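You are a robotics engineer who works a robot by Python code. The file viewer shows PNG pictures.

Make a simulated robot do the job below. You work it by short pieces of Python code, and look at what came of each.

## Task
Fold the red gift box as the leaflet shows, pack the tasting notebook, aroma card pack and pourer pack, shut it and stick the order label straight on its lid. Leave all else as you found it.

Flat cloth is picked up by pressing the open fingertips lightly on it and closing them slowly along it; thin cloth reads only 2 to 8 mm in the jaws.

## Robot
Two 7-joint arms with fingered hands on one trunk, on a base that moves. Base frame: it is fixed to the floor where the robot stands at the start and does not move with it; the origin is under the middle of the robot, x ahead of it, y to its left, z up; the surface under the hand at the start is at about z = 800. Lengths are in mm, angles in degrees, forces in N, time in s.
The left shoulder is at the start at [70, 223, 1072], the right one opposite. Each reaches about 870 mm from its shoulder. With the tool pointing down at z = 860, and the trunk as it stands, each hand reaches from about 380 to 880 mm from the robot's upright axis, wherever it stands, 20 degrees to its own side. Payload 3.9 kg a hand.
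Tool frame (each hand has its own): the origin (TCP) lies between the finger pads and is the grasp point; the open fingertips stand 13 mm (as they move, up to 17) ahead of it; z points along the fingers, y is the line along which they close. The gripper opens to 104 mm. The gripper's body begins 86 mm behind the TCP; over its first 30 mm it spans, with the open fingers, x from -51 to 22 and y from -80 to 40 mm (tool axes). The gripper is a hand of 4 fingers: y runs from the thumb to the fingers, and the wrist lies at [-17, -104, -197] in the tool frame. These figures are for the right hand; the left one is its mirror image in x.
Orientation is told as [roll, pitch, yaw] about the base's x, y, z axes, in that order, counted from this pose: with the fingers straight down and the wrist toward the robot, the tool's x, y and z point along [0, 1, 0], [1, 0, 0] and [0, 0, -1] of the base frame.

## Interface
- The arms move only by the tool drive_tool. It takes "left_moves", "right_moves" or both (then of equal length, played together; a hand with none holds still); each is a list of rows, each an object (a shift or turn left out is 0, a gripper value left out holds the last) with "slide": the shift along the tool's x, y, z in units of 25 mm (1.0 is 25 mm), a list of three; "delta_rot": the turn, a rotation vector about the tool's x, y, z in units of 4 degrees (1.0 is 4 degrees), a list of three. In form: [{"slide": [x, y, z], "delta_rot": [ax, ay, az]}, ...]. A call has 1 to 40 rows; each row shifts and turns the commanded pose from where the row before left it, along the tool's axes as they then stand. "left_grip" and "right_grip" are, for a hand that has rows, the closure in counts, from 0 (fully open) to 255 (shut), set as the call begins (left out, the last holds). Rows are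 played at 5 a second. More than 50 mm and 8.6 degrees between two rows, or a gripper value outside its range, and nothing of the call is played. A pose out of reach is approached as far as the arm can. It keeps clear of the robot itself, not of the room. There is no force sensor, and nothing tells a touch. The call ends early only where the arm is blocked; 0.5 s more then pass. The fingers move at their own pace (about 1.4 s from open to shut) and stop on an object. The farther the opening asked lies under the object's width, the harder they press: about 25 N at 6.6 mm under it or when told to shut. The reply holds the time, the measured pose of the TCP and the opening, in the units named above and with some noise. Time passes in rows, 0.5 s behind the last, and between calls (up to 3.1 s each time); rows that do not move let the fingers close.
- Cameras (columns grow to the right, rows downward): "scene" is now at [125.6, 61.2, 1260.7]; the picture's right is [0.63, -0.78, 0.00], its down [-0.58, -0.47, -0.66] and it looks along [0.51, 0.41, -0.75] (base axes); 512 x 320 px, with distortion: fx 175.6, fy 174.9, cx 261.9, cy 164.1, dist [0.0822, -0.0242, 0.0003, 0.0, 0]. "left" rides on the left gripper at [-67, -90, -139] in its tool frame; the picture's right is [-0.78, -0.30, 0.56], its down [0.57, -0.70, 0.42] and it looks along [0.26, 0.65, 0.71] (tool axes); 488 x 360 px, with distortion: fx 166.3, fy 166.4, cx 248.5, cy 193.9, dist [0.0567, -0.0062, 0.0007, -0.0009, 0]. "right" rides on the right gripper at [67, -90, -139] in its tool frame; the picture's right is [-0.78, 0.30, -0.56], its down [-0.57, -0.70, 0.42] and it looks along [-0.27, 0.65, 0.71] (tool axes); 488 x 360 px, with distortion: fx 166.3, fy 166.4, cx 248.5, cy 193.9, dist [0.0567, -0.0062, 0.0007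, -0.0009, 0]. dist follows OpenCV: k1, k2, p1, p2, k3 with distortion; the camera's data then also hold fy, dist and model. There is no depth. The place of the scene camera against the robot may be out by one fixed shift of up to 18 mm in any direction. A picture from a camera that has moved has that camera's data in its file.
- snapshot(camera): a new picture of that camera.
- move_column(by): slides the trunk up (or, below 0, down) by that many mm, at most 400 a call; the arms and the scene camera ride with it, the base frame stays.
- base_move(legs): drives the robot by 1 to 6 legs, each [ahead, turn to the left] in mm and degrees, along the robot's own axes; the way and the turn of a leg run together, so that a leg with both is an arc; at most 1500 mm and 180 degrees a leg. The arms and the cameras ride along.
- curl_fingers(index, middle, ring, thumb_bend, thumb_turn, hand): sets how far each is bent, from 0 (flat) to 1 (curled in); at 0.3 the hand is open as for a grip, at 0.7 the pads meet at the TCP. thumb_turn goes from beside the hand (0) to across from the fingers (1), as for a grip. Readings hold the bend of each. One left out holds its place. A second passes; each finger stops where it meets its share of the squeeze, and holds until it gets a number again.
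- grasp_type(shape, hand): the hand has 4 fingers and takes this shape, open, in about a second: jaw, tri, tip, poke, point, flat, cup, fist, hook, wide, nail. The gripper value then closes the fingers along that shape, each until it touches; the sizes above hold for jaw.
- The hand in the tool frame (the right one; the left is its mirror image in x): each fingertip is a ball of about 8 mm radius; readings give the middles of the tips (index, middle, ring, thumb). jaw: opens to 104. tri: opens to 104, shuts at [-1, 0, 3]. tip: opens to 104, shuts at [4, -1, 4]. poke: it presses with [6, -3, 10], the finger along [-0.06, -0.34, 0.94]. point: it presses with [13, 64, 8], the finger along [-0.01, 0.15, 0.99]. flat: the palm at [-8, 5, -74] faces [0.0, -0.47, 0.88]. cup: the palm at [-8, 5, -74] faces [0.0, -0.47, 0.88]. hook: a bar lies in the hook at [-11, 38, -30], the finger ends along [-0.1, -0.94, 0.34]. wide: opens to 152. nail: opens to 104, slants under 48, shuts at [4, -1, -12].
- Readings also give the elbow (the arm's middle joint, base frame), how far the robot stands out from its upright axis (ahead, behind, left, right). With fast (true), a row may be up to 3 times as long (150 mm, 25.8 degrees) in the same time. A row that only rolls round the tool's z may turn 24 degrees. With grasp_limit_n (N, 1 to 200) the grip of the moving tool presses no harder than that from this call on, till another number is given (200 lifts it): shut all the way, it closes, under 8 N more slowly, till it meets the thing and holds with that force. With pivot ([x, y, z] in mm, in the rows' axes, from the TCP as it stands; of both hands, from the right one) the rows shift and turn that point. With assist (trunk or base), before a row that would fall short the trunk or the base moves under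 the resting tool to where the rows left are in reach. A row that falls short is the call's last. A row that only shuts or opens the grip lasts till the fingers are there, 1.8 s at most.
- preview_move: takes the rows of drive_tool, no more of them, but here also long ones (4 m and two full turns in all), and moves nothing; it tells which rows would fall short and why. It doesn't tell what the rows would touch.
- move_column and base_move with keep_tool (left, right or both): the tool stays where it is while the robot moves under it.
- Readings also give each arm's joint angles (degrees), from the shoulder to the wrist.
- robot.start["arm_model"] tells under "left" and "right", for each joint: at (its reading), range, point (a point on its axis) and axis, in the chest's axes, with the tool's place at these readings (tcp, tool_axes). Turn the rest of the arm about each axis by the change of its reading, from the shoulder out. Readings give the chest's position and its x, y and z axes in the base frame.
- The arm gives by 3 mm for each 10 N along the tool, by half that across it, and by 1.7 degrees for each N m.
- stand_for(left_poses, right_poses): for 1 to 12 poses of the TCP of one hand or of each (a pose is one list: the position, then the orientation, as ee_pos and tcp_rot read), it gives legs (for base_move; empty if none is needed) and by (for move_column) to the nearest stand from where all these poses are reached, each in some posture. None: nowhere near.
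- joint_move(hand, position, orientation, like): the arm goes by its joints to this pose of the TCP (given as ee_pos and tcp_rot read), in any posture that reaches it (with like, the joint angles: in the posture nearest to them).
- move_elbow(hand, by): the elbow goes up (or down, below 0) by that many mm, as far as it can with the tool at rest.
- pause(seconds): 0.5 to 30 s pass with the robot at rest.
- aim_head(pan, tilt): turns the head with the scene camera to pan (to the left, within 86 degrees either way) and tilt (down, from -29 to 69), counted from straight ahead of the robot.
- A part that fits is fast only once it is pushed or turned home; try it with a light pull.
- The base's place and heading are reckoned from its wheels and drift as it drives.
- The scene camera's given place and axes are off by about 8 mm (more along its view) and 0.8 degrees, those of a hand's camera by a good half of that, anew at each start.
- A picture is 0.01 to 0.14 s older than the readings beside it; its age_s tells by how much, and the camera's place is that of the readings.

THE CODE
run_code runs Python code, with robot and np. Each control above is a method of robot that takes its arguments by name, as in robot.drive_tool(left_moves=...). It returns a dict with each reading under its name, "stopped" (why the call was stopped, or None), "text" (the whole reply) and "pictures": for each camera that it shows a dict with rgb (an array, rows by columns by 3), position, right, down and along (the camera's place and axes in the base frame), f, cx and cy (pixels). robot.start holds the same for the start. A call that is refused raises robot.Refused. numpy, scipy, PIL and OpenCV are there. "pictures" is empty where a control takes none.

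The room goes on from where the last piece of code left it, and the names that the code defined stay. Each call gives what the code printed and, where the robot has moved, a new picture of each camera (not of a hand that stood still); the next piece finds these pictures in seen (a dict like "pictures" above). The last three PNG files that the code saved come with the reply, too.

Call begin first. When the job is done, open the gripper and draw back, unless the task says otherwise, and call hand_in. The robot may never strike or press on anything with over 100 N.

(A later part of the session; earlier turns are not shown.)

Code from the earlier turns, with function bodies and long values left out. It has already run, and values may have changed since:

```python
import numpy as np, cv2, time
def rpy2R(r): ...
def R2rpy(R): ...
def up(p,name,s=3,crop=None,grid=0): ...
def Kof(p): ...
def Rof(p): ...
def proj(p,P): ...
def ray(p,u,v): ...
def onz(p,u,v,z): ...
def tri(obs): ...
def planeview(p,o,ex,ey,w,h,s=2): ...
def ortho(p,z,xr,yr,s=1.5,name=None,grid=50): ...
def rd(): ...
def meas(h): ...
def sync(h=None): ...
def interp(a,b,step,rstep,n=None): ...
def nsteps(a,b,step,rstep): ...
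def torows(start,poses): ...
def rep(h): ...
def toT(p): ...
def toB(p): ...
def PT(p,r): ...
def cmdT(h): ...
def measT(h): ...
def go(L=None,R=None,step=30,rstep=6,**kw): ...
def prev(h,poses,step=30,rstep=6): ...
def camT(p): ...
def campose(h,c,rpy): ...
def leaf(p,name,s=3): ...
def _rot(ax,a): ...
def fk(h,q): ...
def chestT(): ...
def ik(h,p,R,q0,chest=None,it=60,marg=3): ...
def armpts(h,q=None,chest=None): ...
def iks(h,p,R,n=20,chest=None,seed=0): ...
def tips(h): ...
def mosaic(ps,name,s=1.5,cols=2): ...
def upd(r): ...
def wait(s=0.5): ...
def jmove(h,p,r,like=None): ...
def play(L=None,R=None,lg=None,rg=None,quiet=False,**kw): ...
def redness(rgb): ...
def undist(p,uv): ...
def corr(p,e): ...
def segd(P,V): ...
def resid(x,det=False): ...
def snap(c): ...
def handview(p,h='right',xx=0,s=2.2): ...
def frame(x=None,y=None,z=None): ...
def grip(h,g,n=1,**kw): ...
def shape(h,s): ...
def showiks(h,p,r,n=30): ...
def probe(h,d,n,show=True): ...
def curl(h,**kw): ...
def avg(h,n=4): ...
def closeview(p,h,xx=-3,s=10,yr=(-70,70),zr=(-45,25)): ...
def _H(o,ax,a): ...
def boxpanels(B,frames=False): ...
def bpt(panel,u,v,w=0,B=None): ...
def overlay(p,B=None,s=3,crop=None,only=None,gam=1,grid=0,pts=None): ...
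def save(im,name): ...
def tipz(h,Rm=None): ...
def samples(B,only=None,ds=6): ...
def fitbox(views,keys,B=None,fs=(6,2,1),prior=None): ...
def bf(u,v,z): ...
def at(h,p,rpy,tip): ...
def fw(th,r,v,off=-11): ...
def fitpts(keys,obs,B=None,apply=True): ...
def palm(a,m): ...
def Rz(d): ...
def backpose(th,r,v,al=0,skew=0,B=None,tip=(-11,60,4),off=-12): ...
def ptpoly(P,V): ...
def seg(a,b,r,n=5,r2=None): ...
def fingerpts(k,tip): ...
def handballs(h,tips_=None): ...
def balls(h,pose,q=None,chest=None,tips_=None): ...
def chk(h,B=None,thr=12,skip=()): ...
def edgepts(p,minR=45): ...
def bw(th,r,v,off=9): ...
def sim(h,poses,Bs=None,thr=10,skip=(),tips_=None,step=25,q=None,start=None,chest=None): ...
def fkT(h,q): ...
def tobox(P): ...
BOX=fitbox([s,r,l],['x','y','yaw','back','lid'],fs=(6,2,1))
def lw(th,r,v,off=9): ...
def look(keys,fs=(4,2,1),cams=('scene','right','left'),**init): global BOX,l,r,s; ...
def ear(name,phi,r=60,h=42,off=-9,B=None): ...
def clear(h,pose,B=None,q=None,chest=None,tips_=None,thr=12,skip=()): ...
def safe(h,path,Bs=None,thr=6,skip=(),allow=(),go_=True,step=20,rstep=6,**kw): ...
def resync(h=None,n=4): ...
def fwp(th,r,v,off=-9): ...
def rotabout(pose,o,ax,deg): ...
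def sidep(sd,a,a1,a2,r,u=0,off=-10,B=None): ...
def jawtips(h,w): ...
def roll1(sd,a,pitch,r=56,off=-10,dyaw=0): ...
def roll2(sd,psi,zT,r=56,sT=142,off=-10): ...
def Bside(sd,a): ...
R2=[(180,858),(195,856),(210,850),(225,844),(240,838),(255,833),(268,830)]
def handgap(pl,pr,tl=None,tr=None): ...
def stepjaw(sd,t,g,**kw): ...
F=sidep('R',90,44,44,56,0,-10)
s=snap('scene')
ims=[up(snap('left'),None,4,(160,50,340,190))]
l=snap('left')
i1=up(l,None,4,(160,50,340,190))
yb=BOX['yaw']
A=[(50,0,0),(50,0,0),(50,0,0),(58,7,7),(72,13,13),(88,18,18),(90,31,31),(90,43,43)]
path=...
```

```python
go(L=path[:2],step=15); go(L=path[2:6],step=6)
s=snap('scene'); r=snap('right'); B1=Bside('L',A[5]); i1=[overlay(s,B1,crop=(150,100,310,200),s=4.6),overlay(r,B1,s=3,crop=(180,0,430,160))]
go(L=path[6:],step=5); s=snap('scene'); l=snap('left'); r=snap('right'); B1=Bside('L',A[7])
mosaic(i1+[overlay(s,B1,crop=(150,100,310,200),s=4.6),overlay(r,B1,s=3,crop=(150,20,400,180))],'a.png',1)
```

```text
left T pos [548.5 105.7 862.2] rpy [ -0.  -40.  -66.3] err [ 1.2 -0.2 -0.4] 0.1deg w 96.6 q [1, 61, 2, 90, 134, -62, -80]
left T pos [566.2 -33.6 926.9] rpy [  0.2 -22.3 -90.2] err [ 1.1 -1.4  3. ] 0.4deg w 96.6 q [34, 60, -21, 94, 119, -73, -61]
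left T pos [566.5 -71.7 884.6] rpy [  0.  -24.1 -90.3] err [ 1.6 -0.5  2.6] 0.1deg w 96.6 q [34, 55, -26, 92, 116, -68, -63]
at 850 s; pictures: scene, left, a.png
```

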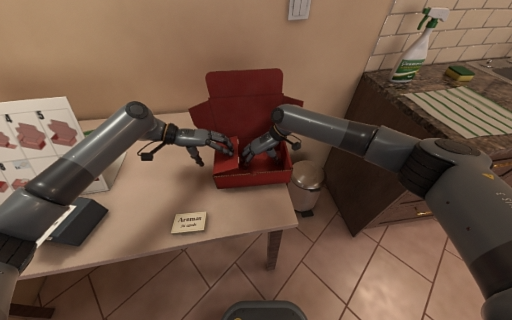

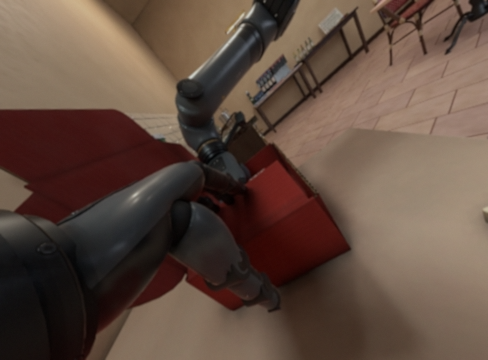

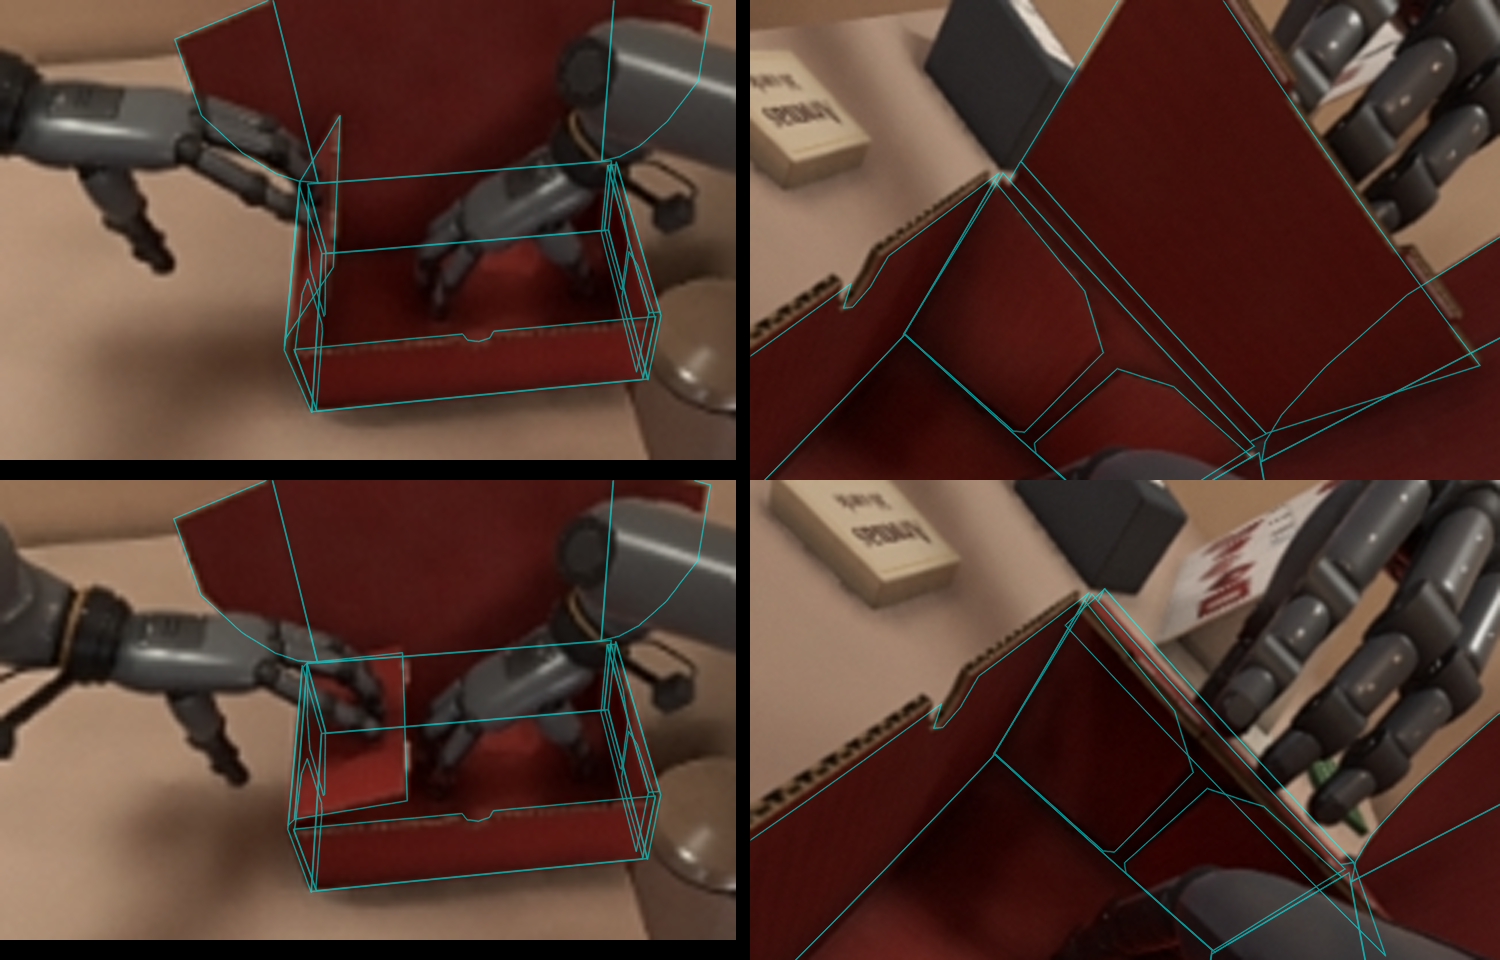

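```python
import inspect
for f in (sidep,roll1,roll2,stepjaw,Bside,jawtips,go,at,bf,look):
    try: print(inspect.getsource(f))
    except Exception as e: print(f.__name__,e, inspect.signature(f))
print(R2); print(BOX); print(yb)
print(measT('L'),measT('R'))
```

```text
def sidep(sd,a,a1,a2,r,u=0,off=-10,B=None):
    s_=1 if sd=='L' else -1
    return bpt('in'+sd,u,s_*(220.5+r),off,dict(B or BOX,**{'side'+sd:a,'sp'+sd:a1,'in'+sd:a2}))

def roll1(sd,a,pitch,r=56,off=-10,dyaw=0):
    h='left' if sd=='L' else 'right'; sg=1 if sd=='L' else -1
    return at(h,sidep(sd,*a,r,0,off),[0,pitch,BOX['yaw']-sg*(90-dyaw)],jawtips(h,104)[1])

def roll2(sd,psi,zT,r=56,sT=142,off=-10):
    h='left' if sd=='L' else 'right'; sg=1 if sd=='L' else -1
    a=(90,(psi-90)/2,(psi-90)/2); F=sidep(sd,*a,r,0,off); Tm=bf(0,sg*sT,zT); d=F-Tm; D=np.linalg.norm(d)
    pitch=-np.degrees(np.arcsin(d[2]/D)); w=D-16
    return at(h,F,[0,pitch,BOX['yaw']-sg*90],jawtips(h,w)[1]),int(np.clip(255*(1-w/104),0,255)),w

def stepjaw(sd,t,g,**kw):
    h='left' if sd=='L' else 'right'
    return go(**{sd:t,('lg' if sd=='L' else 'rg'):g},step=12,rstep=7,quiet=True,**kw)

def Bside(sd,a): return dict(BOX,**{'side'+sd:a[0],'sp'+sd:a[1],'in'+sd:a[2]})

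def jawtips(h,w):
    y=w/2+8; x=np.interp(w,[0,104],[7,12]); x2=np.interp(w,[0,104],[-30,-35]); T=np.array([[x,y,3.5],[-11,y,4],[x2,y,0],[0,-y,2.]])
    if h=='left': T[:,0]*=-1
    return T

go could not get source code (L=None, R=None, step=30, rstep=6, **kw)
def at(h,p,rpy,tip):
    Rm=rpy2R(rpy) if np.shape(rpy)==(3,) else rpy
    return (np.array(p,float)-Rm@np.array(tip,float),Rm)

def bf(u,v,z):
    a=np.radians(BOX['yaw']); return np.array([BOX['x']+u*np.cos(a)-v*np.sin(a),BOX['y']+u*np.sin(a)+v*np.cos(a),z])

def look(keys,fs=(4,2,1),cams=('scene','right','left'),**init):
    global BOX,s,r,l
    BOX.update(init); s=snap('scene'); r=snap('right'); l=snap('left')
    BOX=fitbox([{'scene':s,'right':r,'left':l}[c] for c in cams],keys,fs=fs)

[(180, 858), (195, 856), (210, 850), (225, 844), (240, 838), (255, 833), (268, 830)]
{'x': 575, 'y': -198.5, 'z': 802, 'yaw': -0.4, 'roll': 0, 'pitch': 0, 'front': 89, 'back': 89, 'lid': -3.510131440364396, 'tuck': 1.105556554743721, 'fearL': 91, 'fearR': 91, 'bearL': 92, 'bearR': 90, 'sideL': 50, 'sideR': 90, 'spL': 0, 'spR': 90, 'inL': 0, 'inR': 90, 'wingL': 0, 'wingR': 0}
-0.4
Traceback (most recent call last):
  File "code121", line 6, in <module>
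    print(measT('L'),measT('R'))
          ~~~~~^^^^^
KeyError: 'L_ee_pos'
at 850 s; pictures: none, as the robot has not moved
```

```python
print(rep()) 
F=sidep('L',90,44,44,56,0,-10)
for g,pt in ((30,-25),(60,-27)):
    w=104*(1-g/255); stepjaw('L',at('left',F,[0,pt,yb-90],jawtips('left',w)[1]),g,grasp_limit_n=200)
    print(g,rd()['left_gripper_width'] if 'left_gripper_width' in rd() else [k for k in rd() if 'left' in k])
for psi,zT in R2[:4]:
    t,g,w=roll2('L',psi,zT); stepjaw('L',t,g); print(psi,g,w)
print(rep())
```

```text
Traceback (most recent call last):
  File "code122", line 1, in <module>
    print(rep())
          ~~~^^
TypeError: rep() missing 1 required positional argument: 'h'
at 850 s; pictures: none, as the robot has not moved
```

```python
print({k:v for k,v in rd().items() if k not in('pictures','text','arm_model')})
```

```text
up (p, name, s=3, crop=None, grid=0)
rpy2R (r)
R2rpy (R)
Kof (p)
Rof (p)
proj (p, P)
ray (p, u, v)
onz (p, u, v, z)
tri (obs)
planeview (p, o, ex, ey, w, h, s=2)
ortho (p, z, xr, yr, s=1.5, name=None, grid=50)
rd ()
meas (h)
sync (h=None)
upd (r)
interp (a, b, step, rstep, n=None)
nsteps (a, b, step, rstep)
torows (start, poses)
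play (L=None, R=None, lg=None, rg=None, quiet=False, **kw)
rep (h)
toT (p)
toB (p)
PT (p, r)
cmdT (h)
measT (h)
prev (h, poses, step=30, rstep=6)
camT (p)
snap (c)
campose (h, c, rpy)
leaf (p, name, s=3)
_rot (ax, a)
fk (h, q)
chestT ()
ik (h, p, R, q0, chest=None, it=60, marg=3)
armpts (h, q=None, chest=None)
iks (h, p, R, n=20, chest=None, seed=0)
tips (h)
mosaic (ps, name, s=1.5, cols=2)
wait (s=0.5)
jmove (h, p, r, like=None)
redness (rgb)
undist (p, uv)
edgepts (p, minR=45)
corr (p, e)
segd (P, V)
resid (x, det=False)
f (keys, fs=(4, 2, 1), cams=('scene', 'right', 'left'), **init)
handview (p, h='right', xx=0, s=2.2)
frame (x=None, y=None, z=None)
grip (h, g, n=1, **kw)
shape (h, s)
showiks (h, p, r, n=30)
probe (h, d, n, show=True)
curl (h, **kw)
avg (h, n=4)
closeview (p, h, xx=-3, s=10, yr=(-70, 70), zr=(-45, 25))
_H (o, ax, a)
boxpanels (B, frames=False)
bpt (panel, u, v, w=0, B=None)
overlay (p, B=None, s=3, crop=None, only=None, gam=1, grid=0, pts=None)
save (im, name)
tipz (h, Rm=None)
samples (B, only=None, ds=6)
fitbox (views, keys, B=None, fs=(6, 2, 1), prior=None)
bf (u, v, z)
at (h, p, rpy, tip)
fw (th, r, v, off=-11)
fitpts (keys, obs, B=None, apply=True)
palm (a, m)
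Rz (d)
backpose (th, r, v, al=0, skew=0, B=None, tip=(-11, 60, 4), off=-12)
ptpoly (P, V)
seg (a, b, r, n=5, r2=None)
fingerpts (k, tip)
handballs (h, tips_=None)
balls (h, pose, q=None, chest=None, tips_=None)
clear (h, pose, B=None, q=None, chest=None, tips_=None, thr=12, skip=())
chk (h, B=None, thr=12, skip=())
bw (th, r, v, off=9)
sim (h, poses, Bs=None, thr=10, skip=(), tips_=None, step=25, q=None, start=None, chest=None)
fkT (h, q)
tobox (P)
lw (th, r, v, off=9)
look (keys, fs=(4, 2, 1), cams=('scene', 'right', 'left'), **init)
ear (name, phi, r=60, h=42, off=-9, B=None)
_bp (B, frames=False)
safe (h, path, Bs=None, thr=6, skip=(), allow=(), go_=True, step=20, rstep=6, **kw)
resync (h=None, n=4)
fwp (th, r, v, off=-9)
rotabout (pose, o, ax, deg)
sidep (sd, a, a1, a2, r, u=0, off=-10, B=None)
jawtips (h, w)
roll1 (sd, a, pitch, r=56, off=-10, dyaw=0)
roll2 (sd, psi, zT, r=56, sT=142, off=-10)
Bside (sd, a)
handgap (pl, pr, tl=None, tr=None)
stepjaw (sd, t, g, **kw)
{'stopped': None, 'taken': '', 't': 848.8, 'left_ee_pos': [559.0, 116.7, 884.6], 'left_tcp_rot': [0.0, -24.1, -71.3], 'left_gripper_width': 96.6, 'left_shape': 'jaw', 'left_bend': [0.3, 0.29, 0.3, 0.36, 0.97], 'left_fingertips': [[-12.0, 59.1, 3.0], [10.4, 61.7, 3.6], [34.8, 59.3, 0.7], [-0.9, -61.5, 1.6]], 'left_joint angles': [33.5, 55.1, -25.7, 92.2, 116.2, -67.8, -63.3], 'left_elbow': [170.6, 310.6, 1018.4], 'right_ee_pos': [625.6, -27.3, 810.9], 'right_tcp_rot': [-0.8, -0.7, 108.6], 'right_gripper_width': 114.5, 'right_shape': 'wide', 'right_bend': [0.31, 0.27, 0.27, 0.4, 0.98], 'right_fingertips': [[11.5, 58.9, 0.5], [-10.9, 66.1, 1.7], [-35.8, 64.3, -2.0], [-0.2, -61.0, -0.3]], 'right_joint angles': [68.9, 34.5, -69.5, 72.7, 108.0, -58.4, -56.4], 'right_elbow': [449.9, -384.9, 1081.8], 'trunk travel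 left (down, up)': [-594.0, 346.0], 'robot x, y, heading': [32.4, -165.8, 12.2], 'stands out': [682.0, 235.0, 514.0, 373.0], 'chest position': [32.2, -167.0, 1141.9], 'chest axes': [[0.9765, 0.2157, 0.0016], [-0.2157, 0.9765, 0.0002], [-0.0016, -0.0005, 1.0]], 'head pan, tilt': [0.0, 50.1], "right joints allow a turn about the tool's z of": [200.0, -40.0], "left joints allow a turn about the tool's z of": [130.0, -200.0], 'left hand out of reach, approached as far as the arm can': 'row 1 (row 1: the arm is stretched; short by 3.0 mm and 0.0 degrees)', 'right hand out of reach, approached as far as the arm can': 'row 15 (row 15: joint 1, 2, 7 at its end (1 is at the shoulder); short by 7.0 mm and 0.0 degrees)'}
at 850 s; pictures: none, as the robot has not moved
```

```python
F=sidep('L',90,44,44,56,0,-10)
for g,pt in ((30,-25),(60,-27)):
    w=104*(1-g/255); stepjaw('L',at('left',F,[0,pt,yb-90],jawtips('left',w)[1]),g,grasp_limit_n=200)
    print(g,rd()['left_gripper_width'])
for psi,zT in R2[:4]:
    t,g,w=roll2('L',psi,zT); stepjaw('L',t,g); print(psi,g,round(w,1),rd()['left_gripper_width'])
print(rep('left'))
s=snap('scene'); save(overlay(s,Bside('L',(90,67,67)),s=5,crop=(220,60,440,240),gam=0.7),'a.png')
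```

```text
30 94.0
60 79.4
180 91 66.8 67.1
195 102 62.3 58.9
210 115 57.1 57.4
225 134 49.3 50.5
left T pos [566.6 -88.6 856.6] rpy [  0.4  -8.6 -90.3] err [ 1.9 -0.5  3.9] 0.5deg w 50.5 q [41, 55, -37, 96, 102, -66, -52]
None
at 857 s; pictures: scene, left, a.png
```

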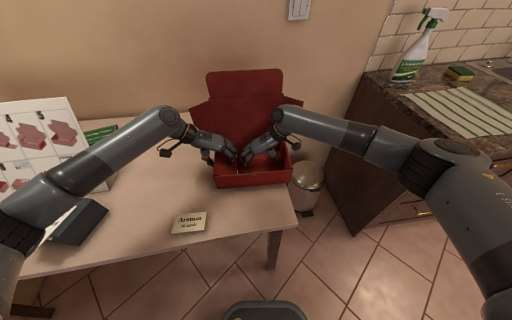

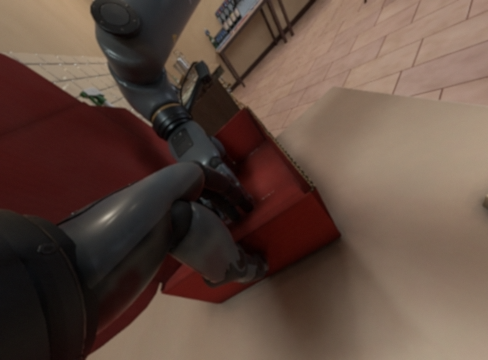

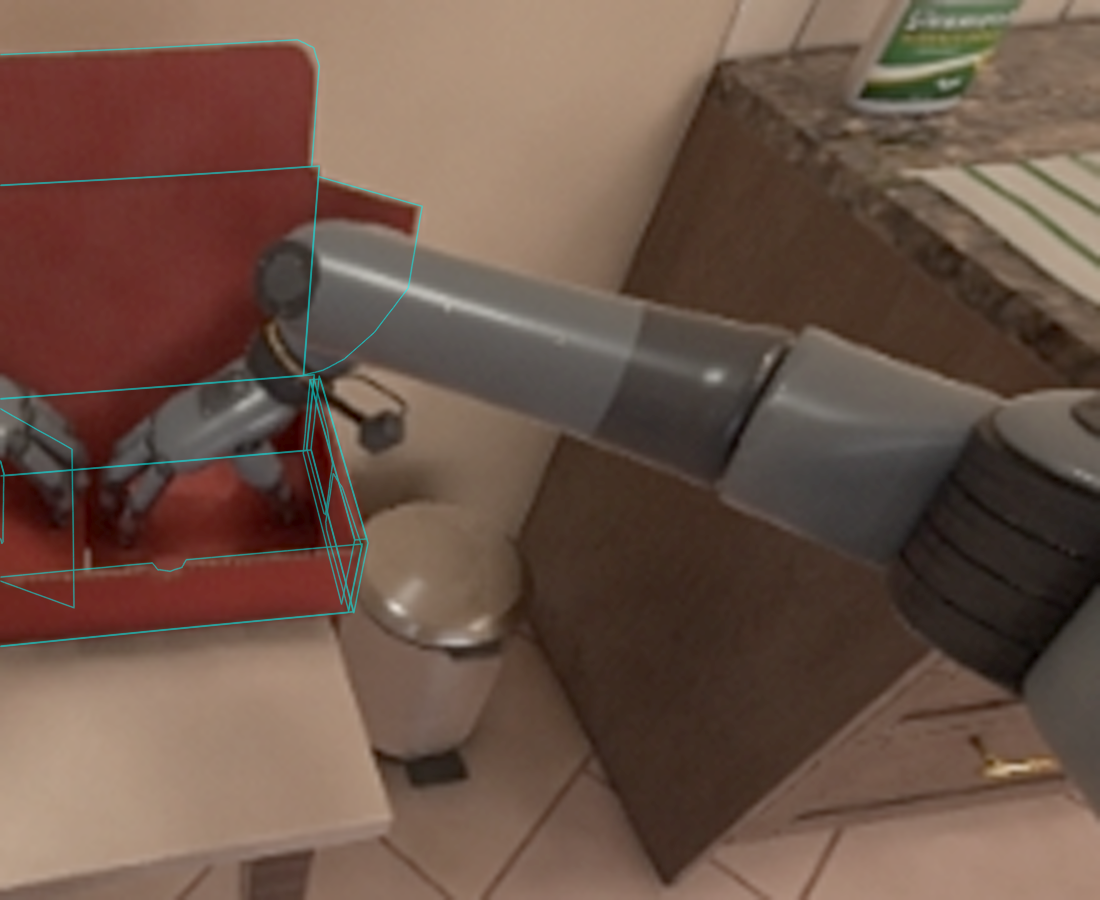

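```python
save(overlay(s,Bside('L',(90,67,67)),s=8,crop=(185,110,300,200),gam=0.7),'a.png')
l=snap('left'); save(overlay(l,Bside('L',(90,67,67)),s=4,crop=(140,90,380,320),gam=0.6),'b.png')
```

```text
at 857 s; pictures: a.png, b.png
```

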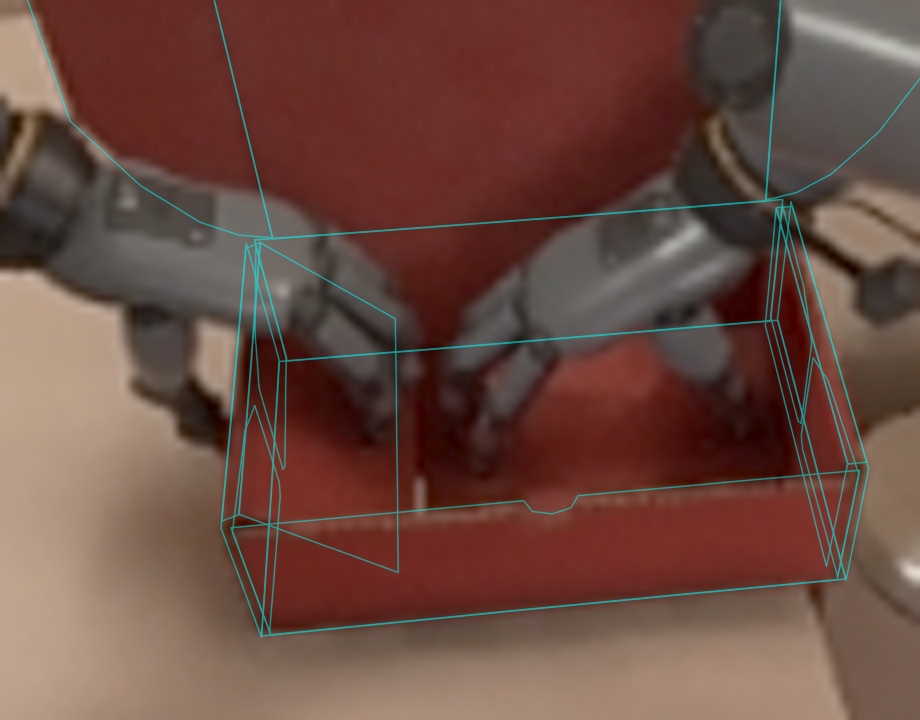

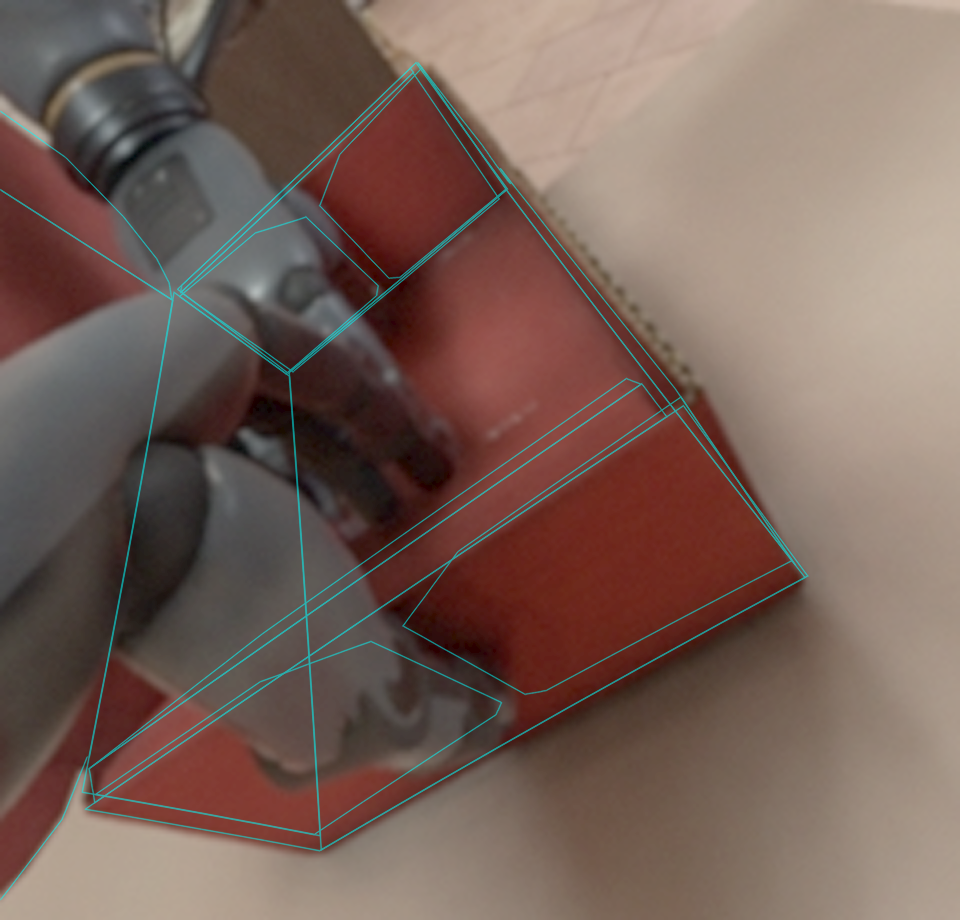

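```python
for psi,zT in R2[4:]:
    t,g,w=roll2('L',psi,zT); stepjaw('L',t,g); print(psi,g,round(w,1),rd()['left_gripper_width'])
rep('left'); print(np.round([tobox(p) for p in tips('left')],1))
s=snap('scene'); save(overlay(s,Bside('L',(90,90,90)),s=8,crop=(185,110,300,200),gam=0.7),'a.png')
```

```text
240 159 39.0 42.8
255 189 26.6 33.1
268 219 14.5 24.6
left T pos [565.8 -75.7 841. ] rpy [  0.4   4.5 -90.1] err [ 0.9 -3.7  8.3] 0.5deg w 24.6 q [46, 55, -44, 97, 92, -70, -44]
[[-1.850e+01  1.032e+02  8.368e+02]
 [ 1.000e-01  1.032e+02  8.366e+02]
 [ 2.090e+01  1.026e+02  8.393e+02]
 [-1.040e+01  1.397e+02  8.401e+02]]
at 859 s; pictures: scene, left, a.png
```

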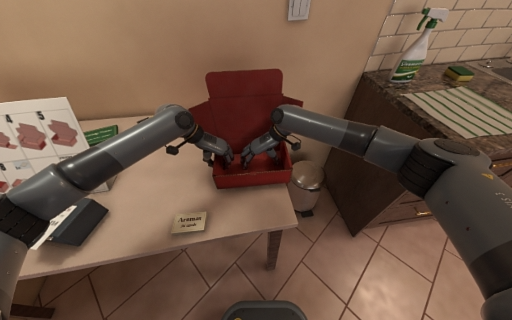

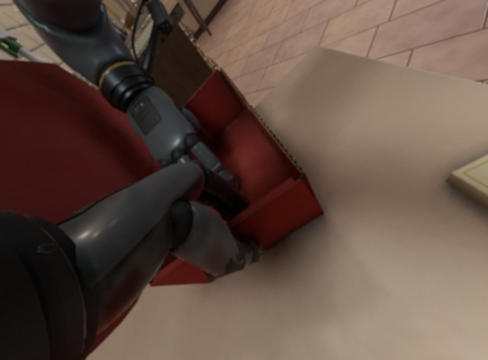

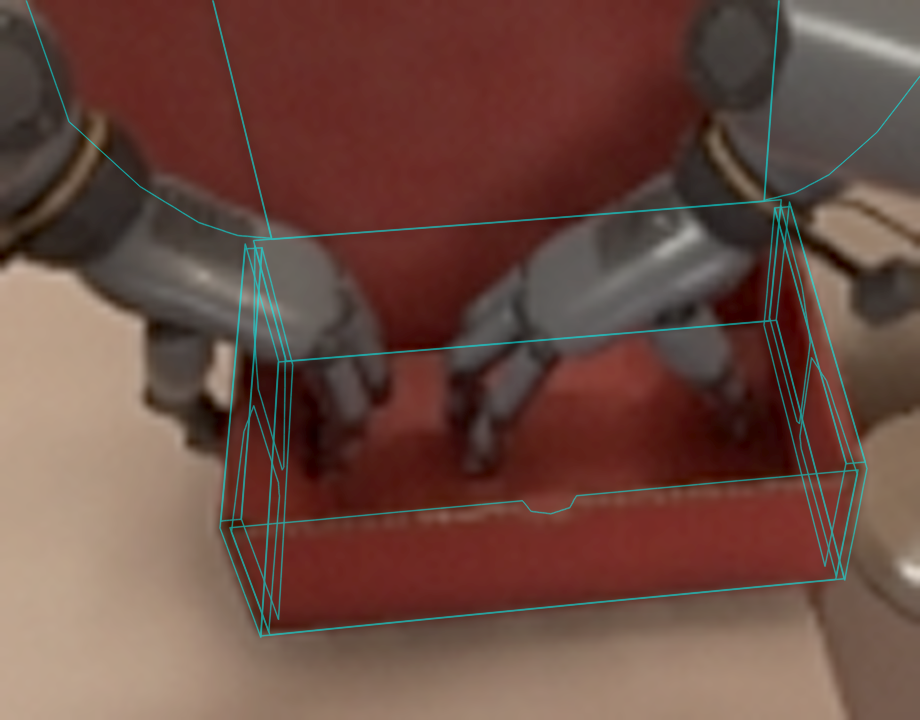

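```python
for z,pt in ((837,3),(839,-3),(840,-8)):
    stepjaw('L',(bf(-11,127.5,z),[0,pt,yb-90]),255); wait(0.5); print(z,pt,rd()['left_gripper_width']); rep('left')
s=snap('scene'); save(overlay(s,Bside('L',(90,90,90)),s=8,crop=(185,110,300,200),gam=0.7),'a.png')
```

```text
837 3 21.3
left T pos [566.6 -73.  841.4] rpy [  0.4   2.7 -90.1] err [ 1.7 -2.1  4.4] 0.6deg w 21.3 q [45, 55, -43, 97, 93, -69, -45]
839 -3 18.2
left T pos [567.1 -69.6 841.9] rpy [  0.4  -2.6 -90. ] err [2.2 1.3 2.9] 0.7deg w 18.2 q [42, 56, -40, 96, 98, -68, -50]
840 -8 13.1
left T pos [568.5 -67.2 840.3] rpy [  0.   -7.6 -90. ] err [3.6 3.7 0.3] 0.6deg w 13.1 q [39, 56, -37, 95, 102, -67, -54]
at 863 s; pictures: scene, left, a.png
```

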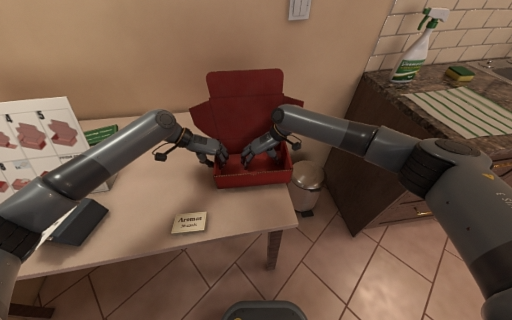

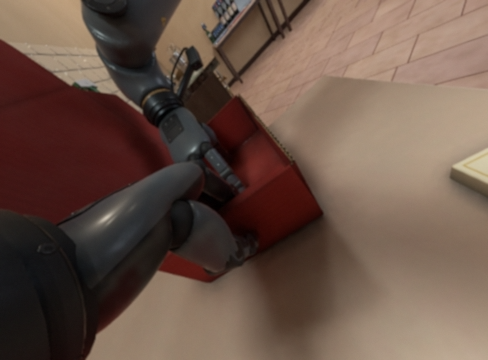

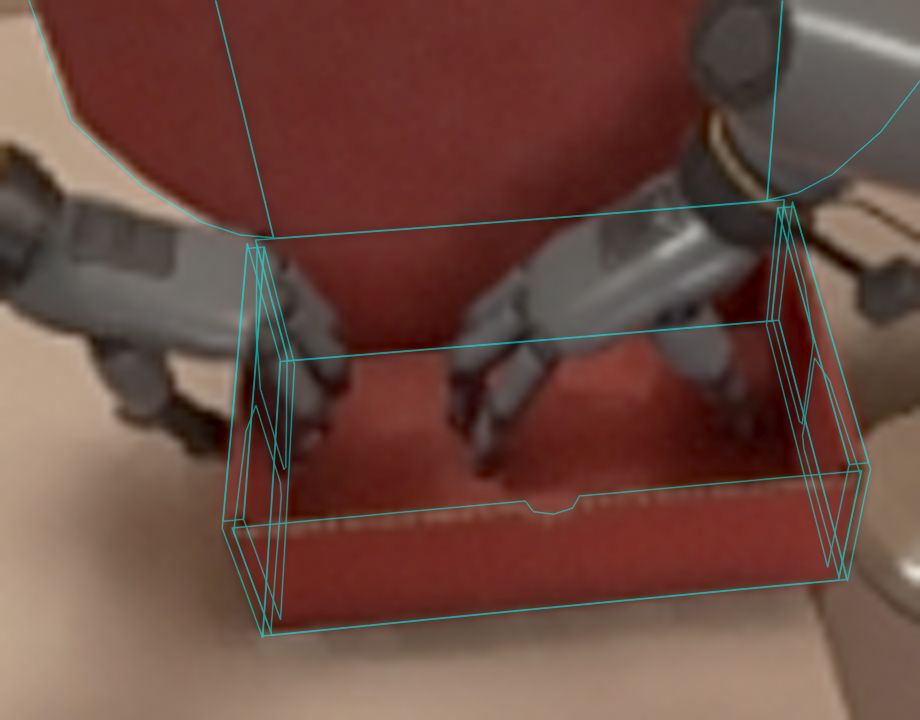

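```python
for z,pt in ((840,-10),(838,-5),(836,0),(833,3),(835,3)):
    stepjaw('L',(bf(-11,127.5,z),[0,pt,yb-90]),255); wait(0.5); print(z,pt,rd()['left_gripper_width']); rep('left')
print(np.round([tobox(p) for p in tips('left')],1).tolist())
```

```text
840 -10 10.8
left T pos [566.6 -68.4 840.4] rpy [  0.3  -9.7 -90.2] err [1.7 2.5 0.4] 0.5deg w 10.8 q [38, 56, -36, 94, 103, -66, -56]
838 -5 10.7
left T pos [566.8 -68.9 840.3] rpy [  0.3  -4.9 -90.2] err [1.9 2.1 2.3] 0.4deg w 10.7 q [40, 56, -38, 95, 100, -67, -52]
836 0 10.6
left T pos [567.9 -69.  839.8] rpy [  0.2   0.  -90.1] err [3.  1.9 3.8] 0.4deg w 10.6 q [44, 56, -43, 96, 96, -68, -48]
833 3 10.6
left T pos [568.  -69.4 839.4] rpy [  0.3   2.8 -90.1] err [3.2 1.5 6.4] 0.5deg w 10.6 q [45, 56, -44, 96, 94, -69, -46]
835 3 10.6
left T pos [567.9 -69.5 839.5] rpy [  0.4   2.8 -90.2] err [3.  1.4 4.5] 0.5deg w 10.6 q [45, 56, -44, 97, 94, -69, -46]
[[-16.4, 120.0, 835.7], [3.1, 119.4, 837.0], [21.4, 118.5, 840.4], [-8.1, 140.5, 838.0]]
at 869 s; pictures: scene, left
```

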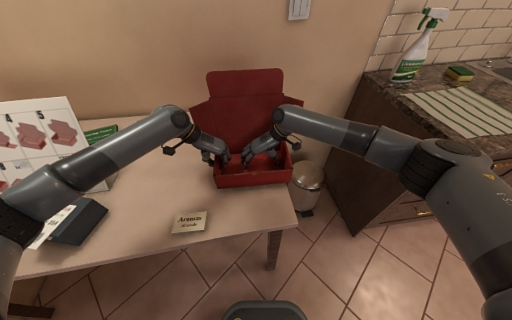

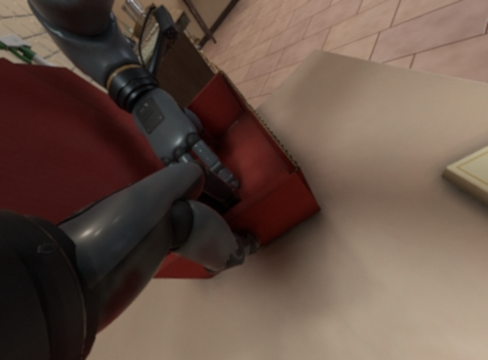

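```python
stepjaw('L',(bf(-11,128.5,840),[0,3,yb-90]),200); wait(0.5)
stepjaw('L',(bf(-11,128.5,841),[0,3,yb-90]),140); wait(0.8); rep('left')
s=snap('scene'); save(overlay(s,Bside('L',(90,90,90)),s=8,crop=(185,110,300,200),gam=0.7),'a.png')
stepjaw('L',(bf(-11,128.5,915),[0,3,yb-90]),140); wait(0.5); rep('left')
s=snap('scene'); l=snap('left'); save(overlay(s,Bside('L',(90,90,90)),s=8,crop=(185,110,300,200),gam=0.7),'b.png'); save(overlay(l,Bside('L',(90,90,90)),s=4,crop=(140,90,380,320),gam=0.6),'c.png')
```

```text
left T pos [566.6 -71.5 844.5] rpy [  0.2   2.7 -90.3] err [ 1.7 -1.5  3.5] 0.4deg w 47.1 q [45, 56, -44, 97, 94, -69, -45]
left T pos [566.5 -71.8 917.7] rpy [  0.2   2.7 -90.3] err [ 1.6 -1.9  2.7] 0.4deg w 47.1 q [50, 59, -39, 100, 98, -76, -41]
at 874 s; pictures: scene, left, a.png, b.png, c.png
```

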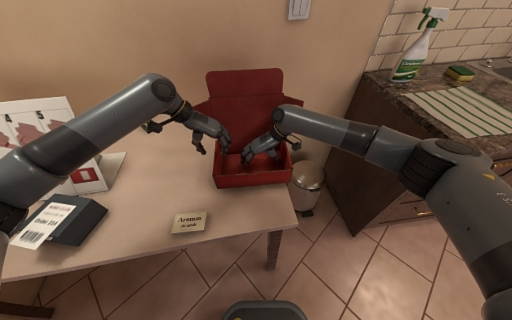

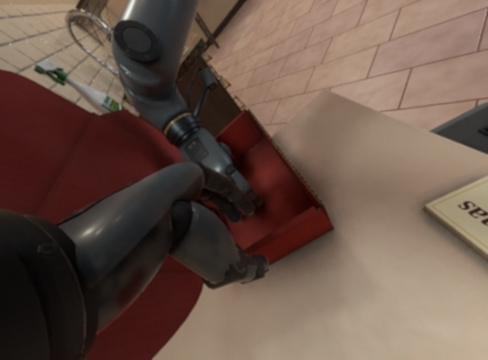

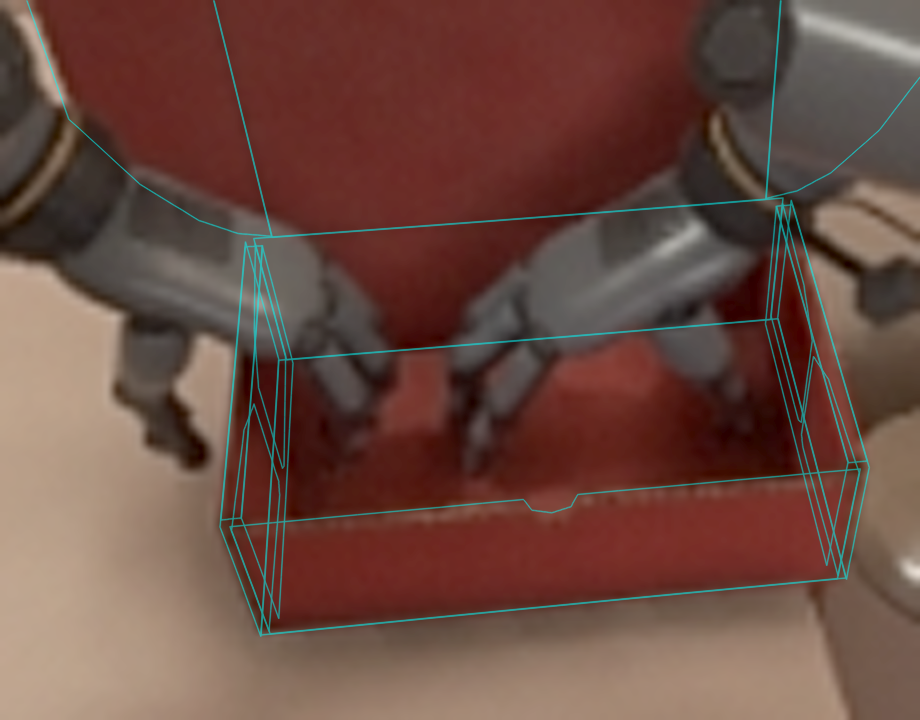

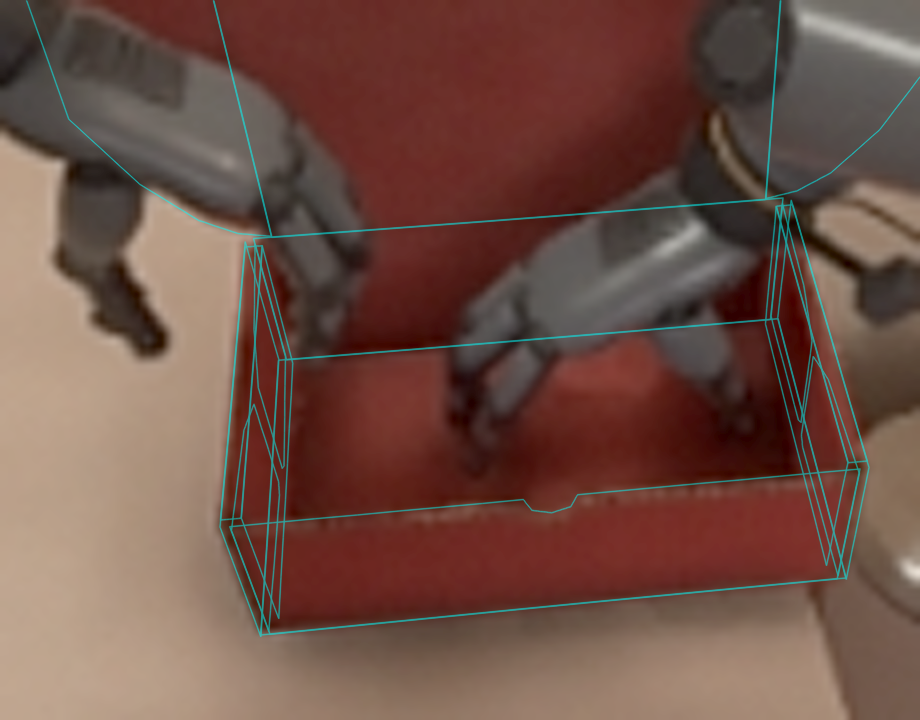

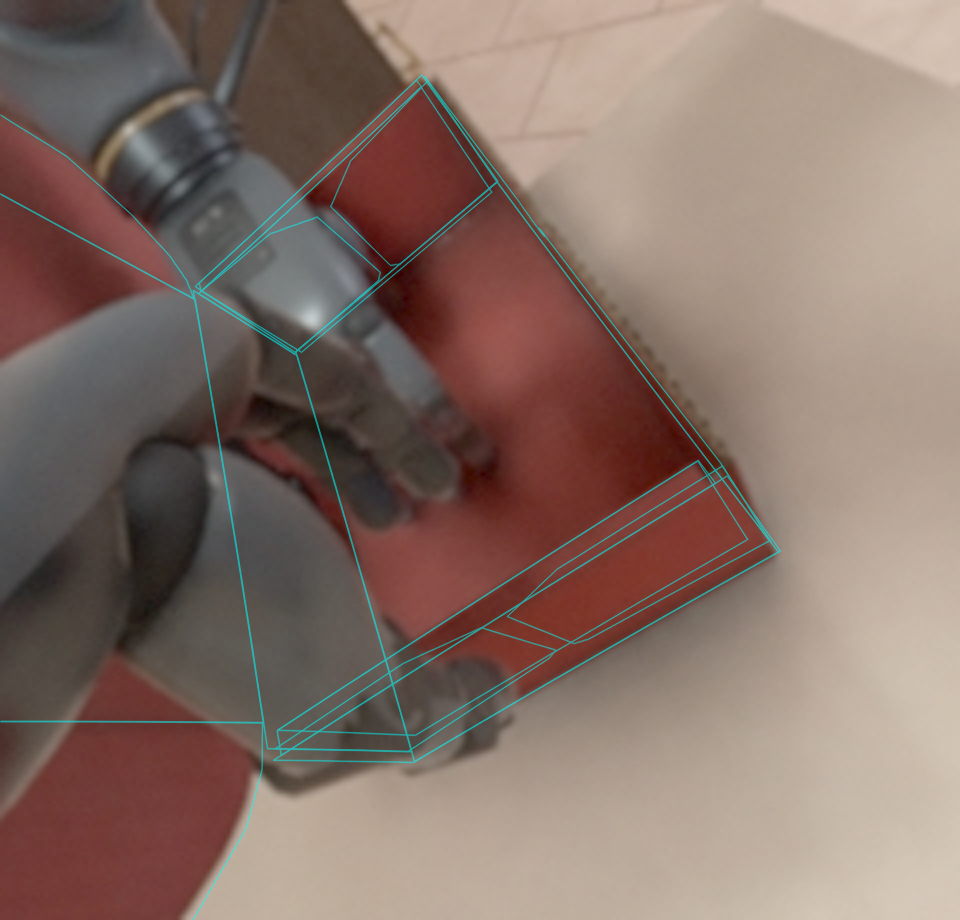

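```python
BOX.update(sideL=90,spL=90,inL=90)
print(sim('left',[(bf(-40,200,990),[0,0,yb-70]),(bf(-100,230,1010),[0,0,-40])]))
print(sim('right',[(bf(5,-32,900),[0,0,yb+90]),(bf(-30,-40,960),[0,0,yb+90])]))
```

```text
0 [39, 80, -26, 115, 105, -68, -24] ikerr 0 elb [226, 297, 1129] {}
  1 [19, 120, -15, 137, 109, -36, 11] ikerr 0 elb [116, 293, 1288] {}
[ 19.35470324 120.48542363 -14.815109   137.36580099 108.5727236
 -36.15612061  10.85014461]
  0 [75, 40, -67, 80, 111, -64, -49] ikerr 0 elb [301, -526, 1125] {}
  1 [78, 49, -64, 92, 113, -66, -42] ikerr 0 elb [283, -559, 1154] {}
[ 77.68784352  48.83373921 -64.41056278  92.40952951 112.90484715
 -65.75842812 -41.72436873]
at 874 s; pictures: none, as the robot has not moved
```

```python
safe('right',[(bf(5,-32,900),[0,0,yb+90]),(bf(-40,-40,950),[0,0,yb+70])])
safe('left',[(bf(-20,200,960),[0,0,yb-70]),(bf(0,280,960),[0,0,-45])])
rep('left');rep('right')
s=snap('scene'); r=snap('right'); l=snap('left')
save(overlay(s,s=6,crop=(180,60,320,200),gam=0.7),'a.png'); save(overlay(r,s=2.5,gam=0.7),'b.png'); save(overlay(l,s=2.5,gam=0.7),'c.png')
```

```text
right T pos [ 536.8 -239.1  951.9] rpy [-0.2 -0.5 69.2] err [ 2.1 -0.9  1.9] 0.7deg w 111.3 q [79, 57, -71, 106, 100, -51, -13]
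left T pos [579.6  80.  961.9] rpy [ -0.2  -0.2 -44.9] err [ 2.7 -1.5  1.9] 0.3deg w 47.1 q [31, 88, -26, 113, 96, -56, -7]
left T pos [579.6  80.  961.9] rpy [ -0.2  -0.2 -44.9] err [ 2.7 -1.5  1.9] 0.3deg w 47.1 q [31, 88, -26, 113, 96, -56, -7]
right T pos [ 536.9 -237.   951.1] rpy [-0.2 -0.5 69.3] err [2.2 1.2 1.1] 0.6deg w 111.3 q [79, 57, -71, 106, 100, -51, -13]
at 880 s; pictures: scene, right, left, a.png, b.png, c.png
```

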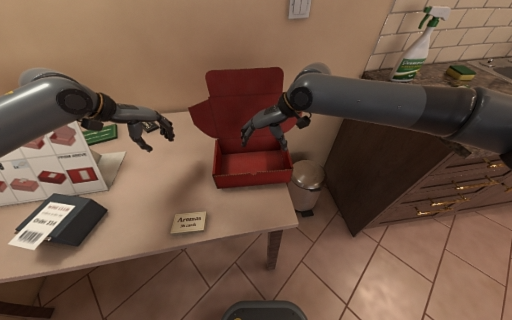

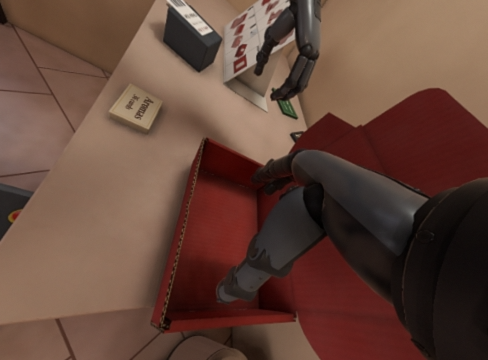

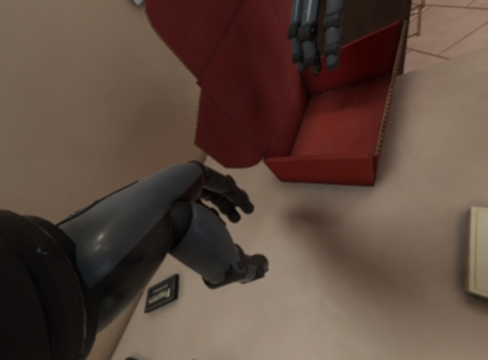

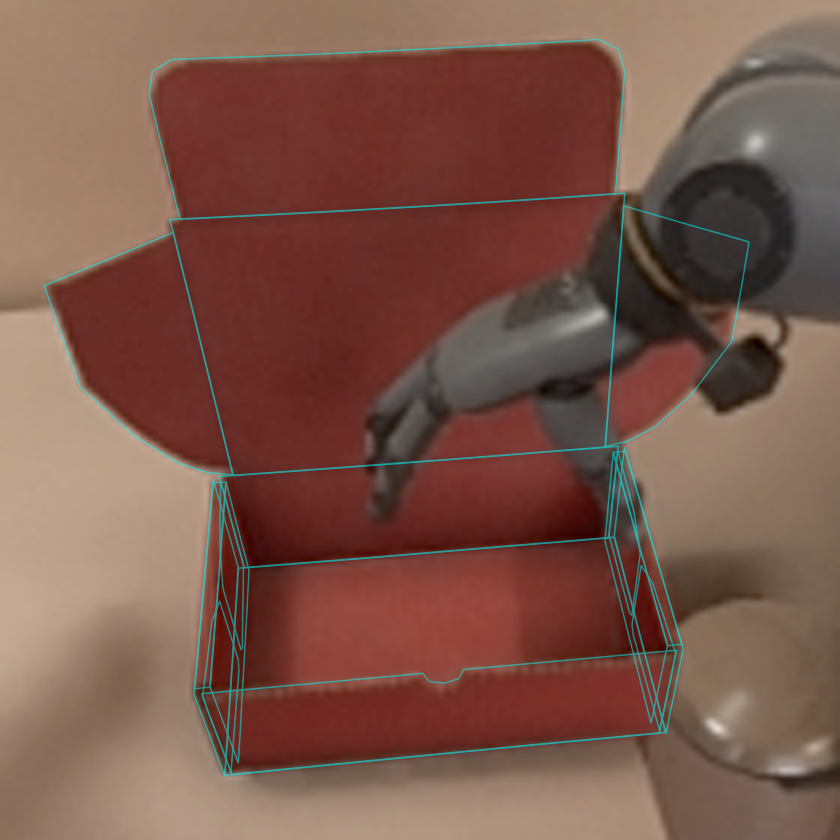

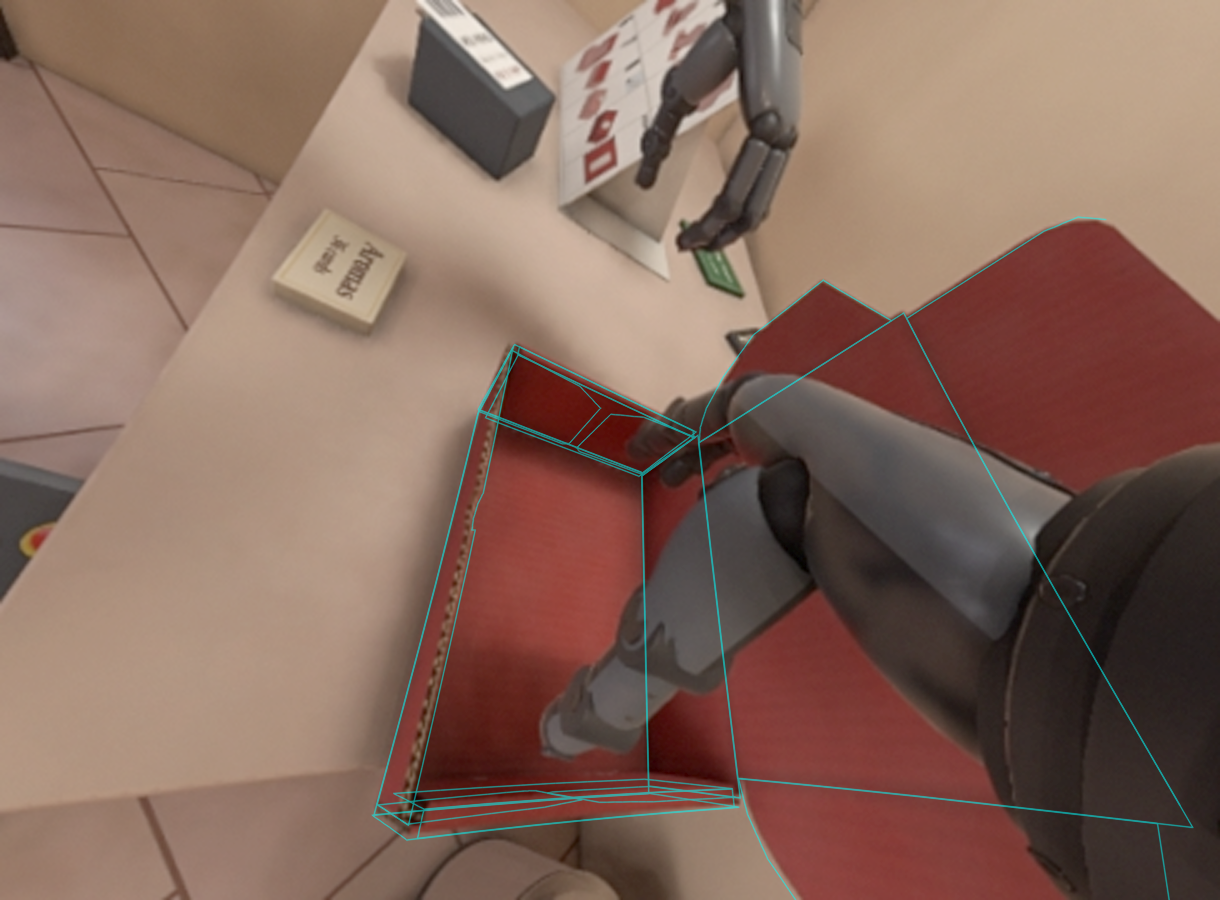

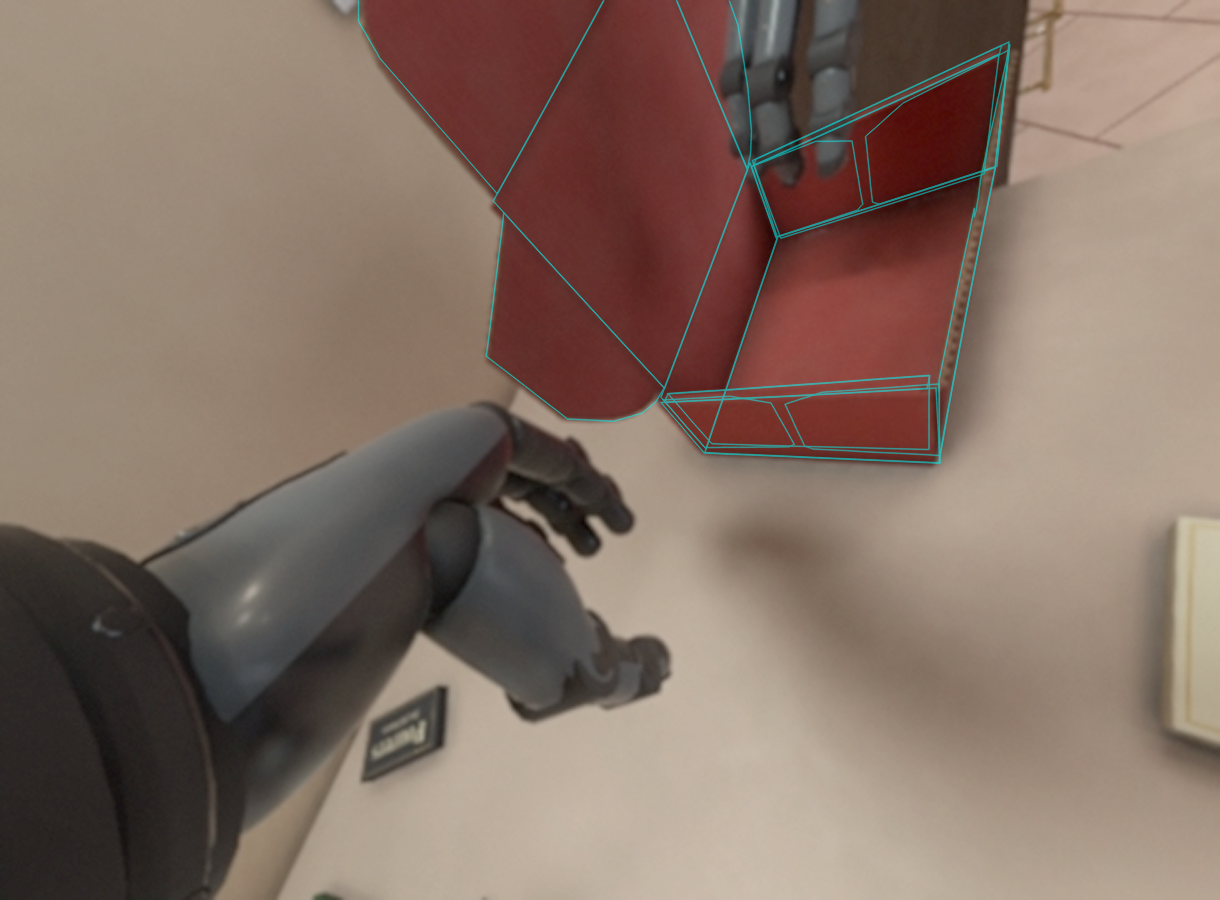

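```python
safe('left',[([680,130,960],[0,0,-20]),([790,150,940],[0,0,0])])
l1=snap('left'); up(l1,'a.png',s=2.5)
ortho(l1,815,(700,1020),(150,650),s=2,name='b.png')
```

```text
left T pos [791.4 149.3 942.6] rpy [0.1 0.1 0.2] err [ 1.4 -0.7  2.6] 0.2deg w 47.1 q [62, 53, -46, 57, 61, -60, 21]
at 883 s; pictures: scene, left, a.png, b.png
```

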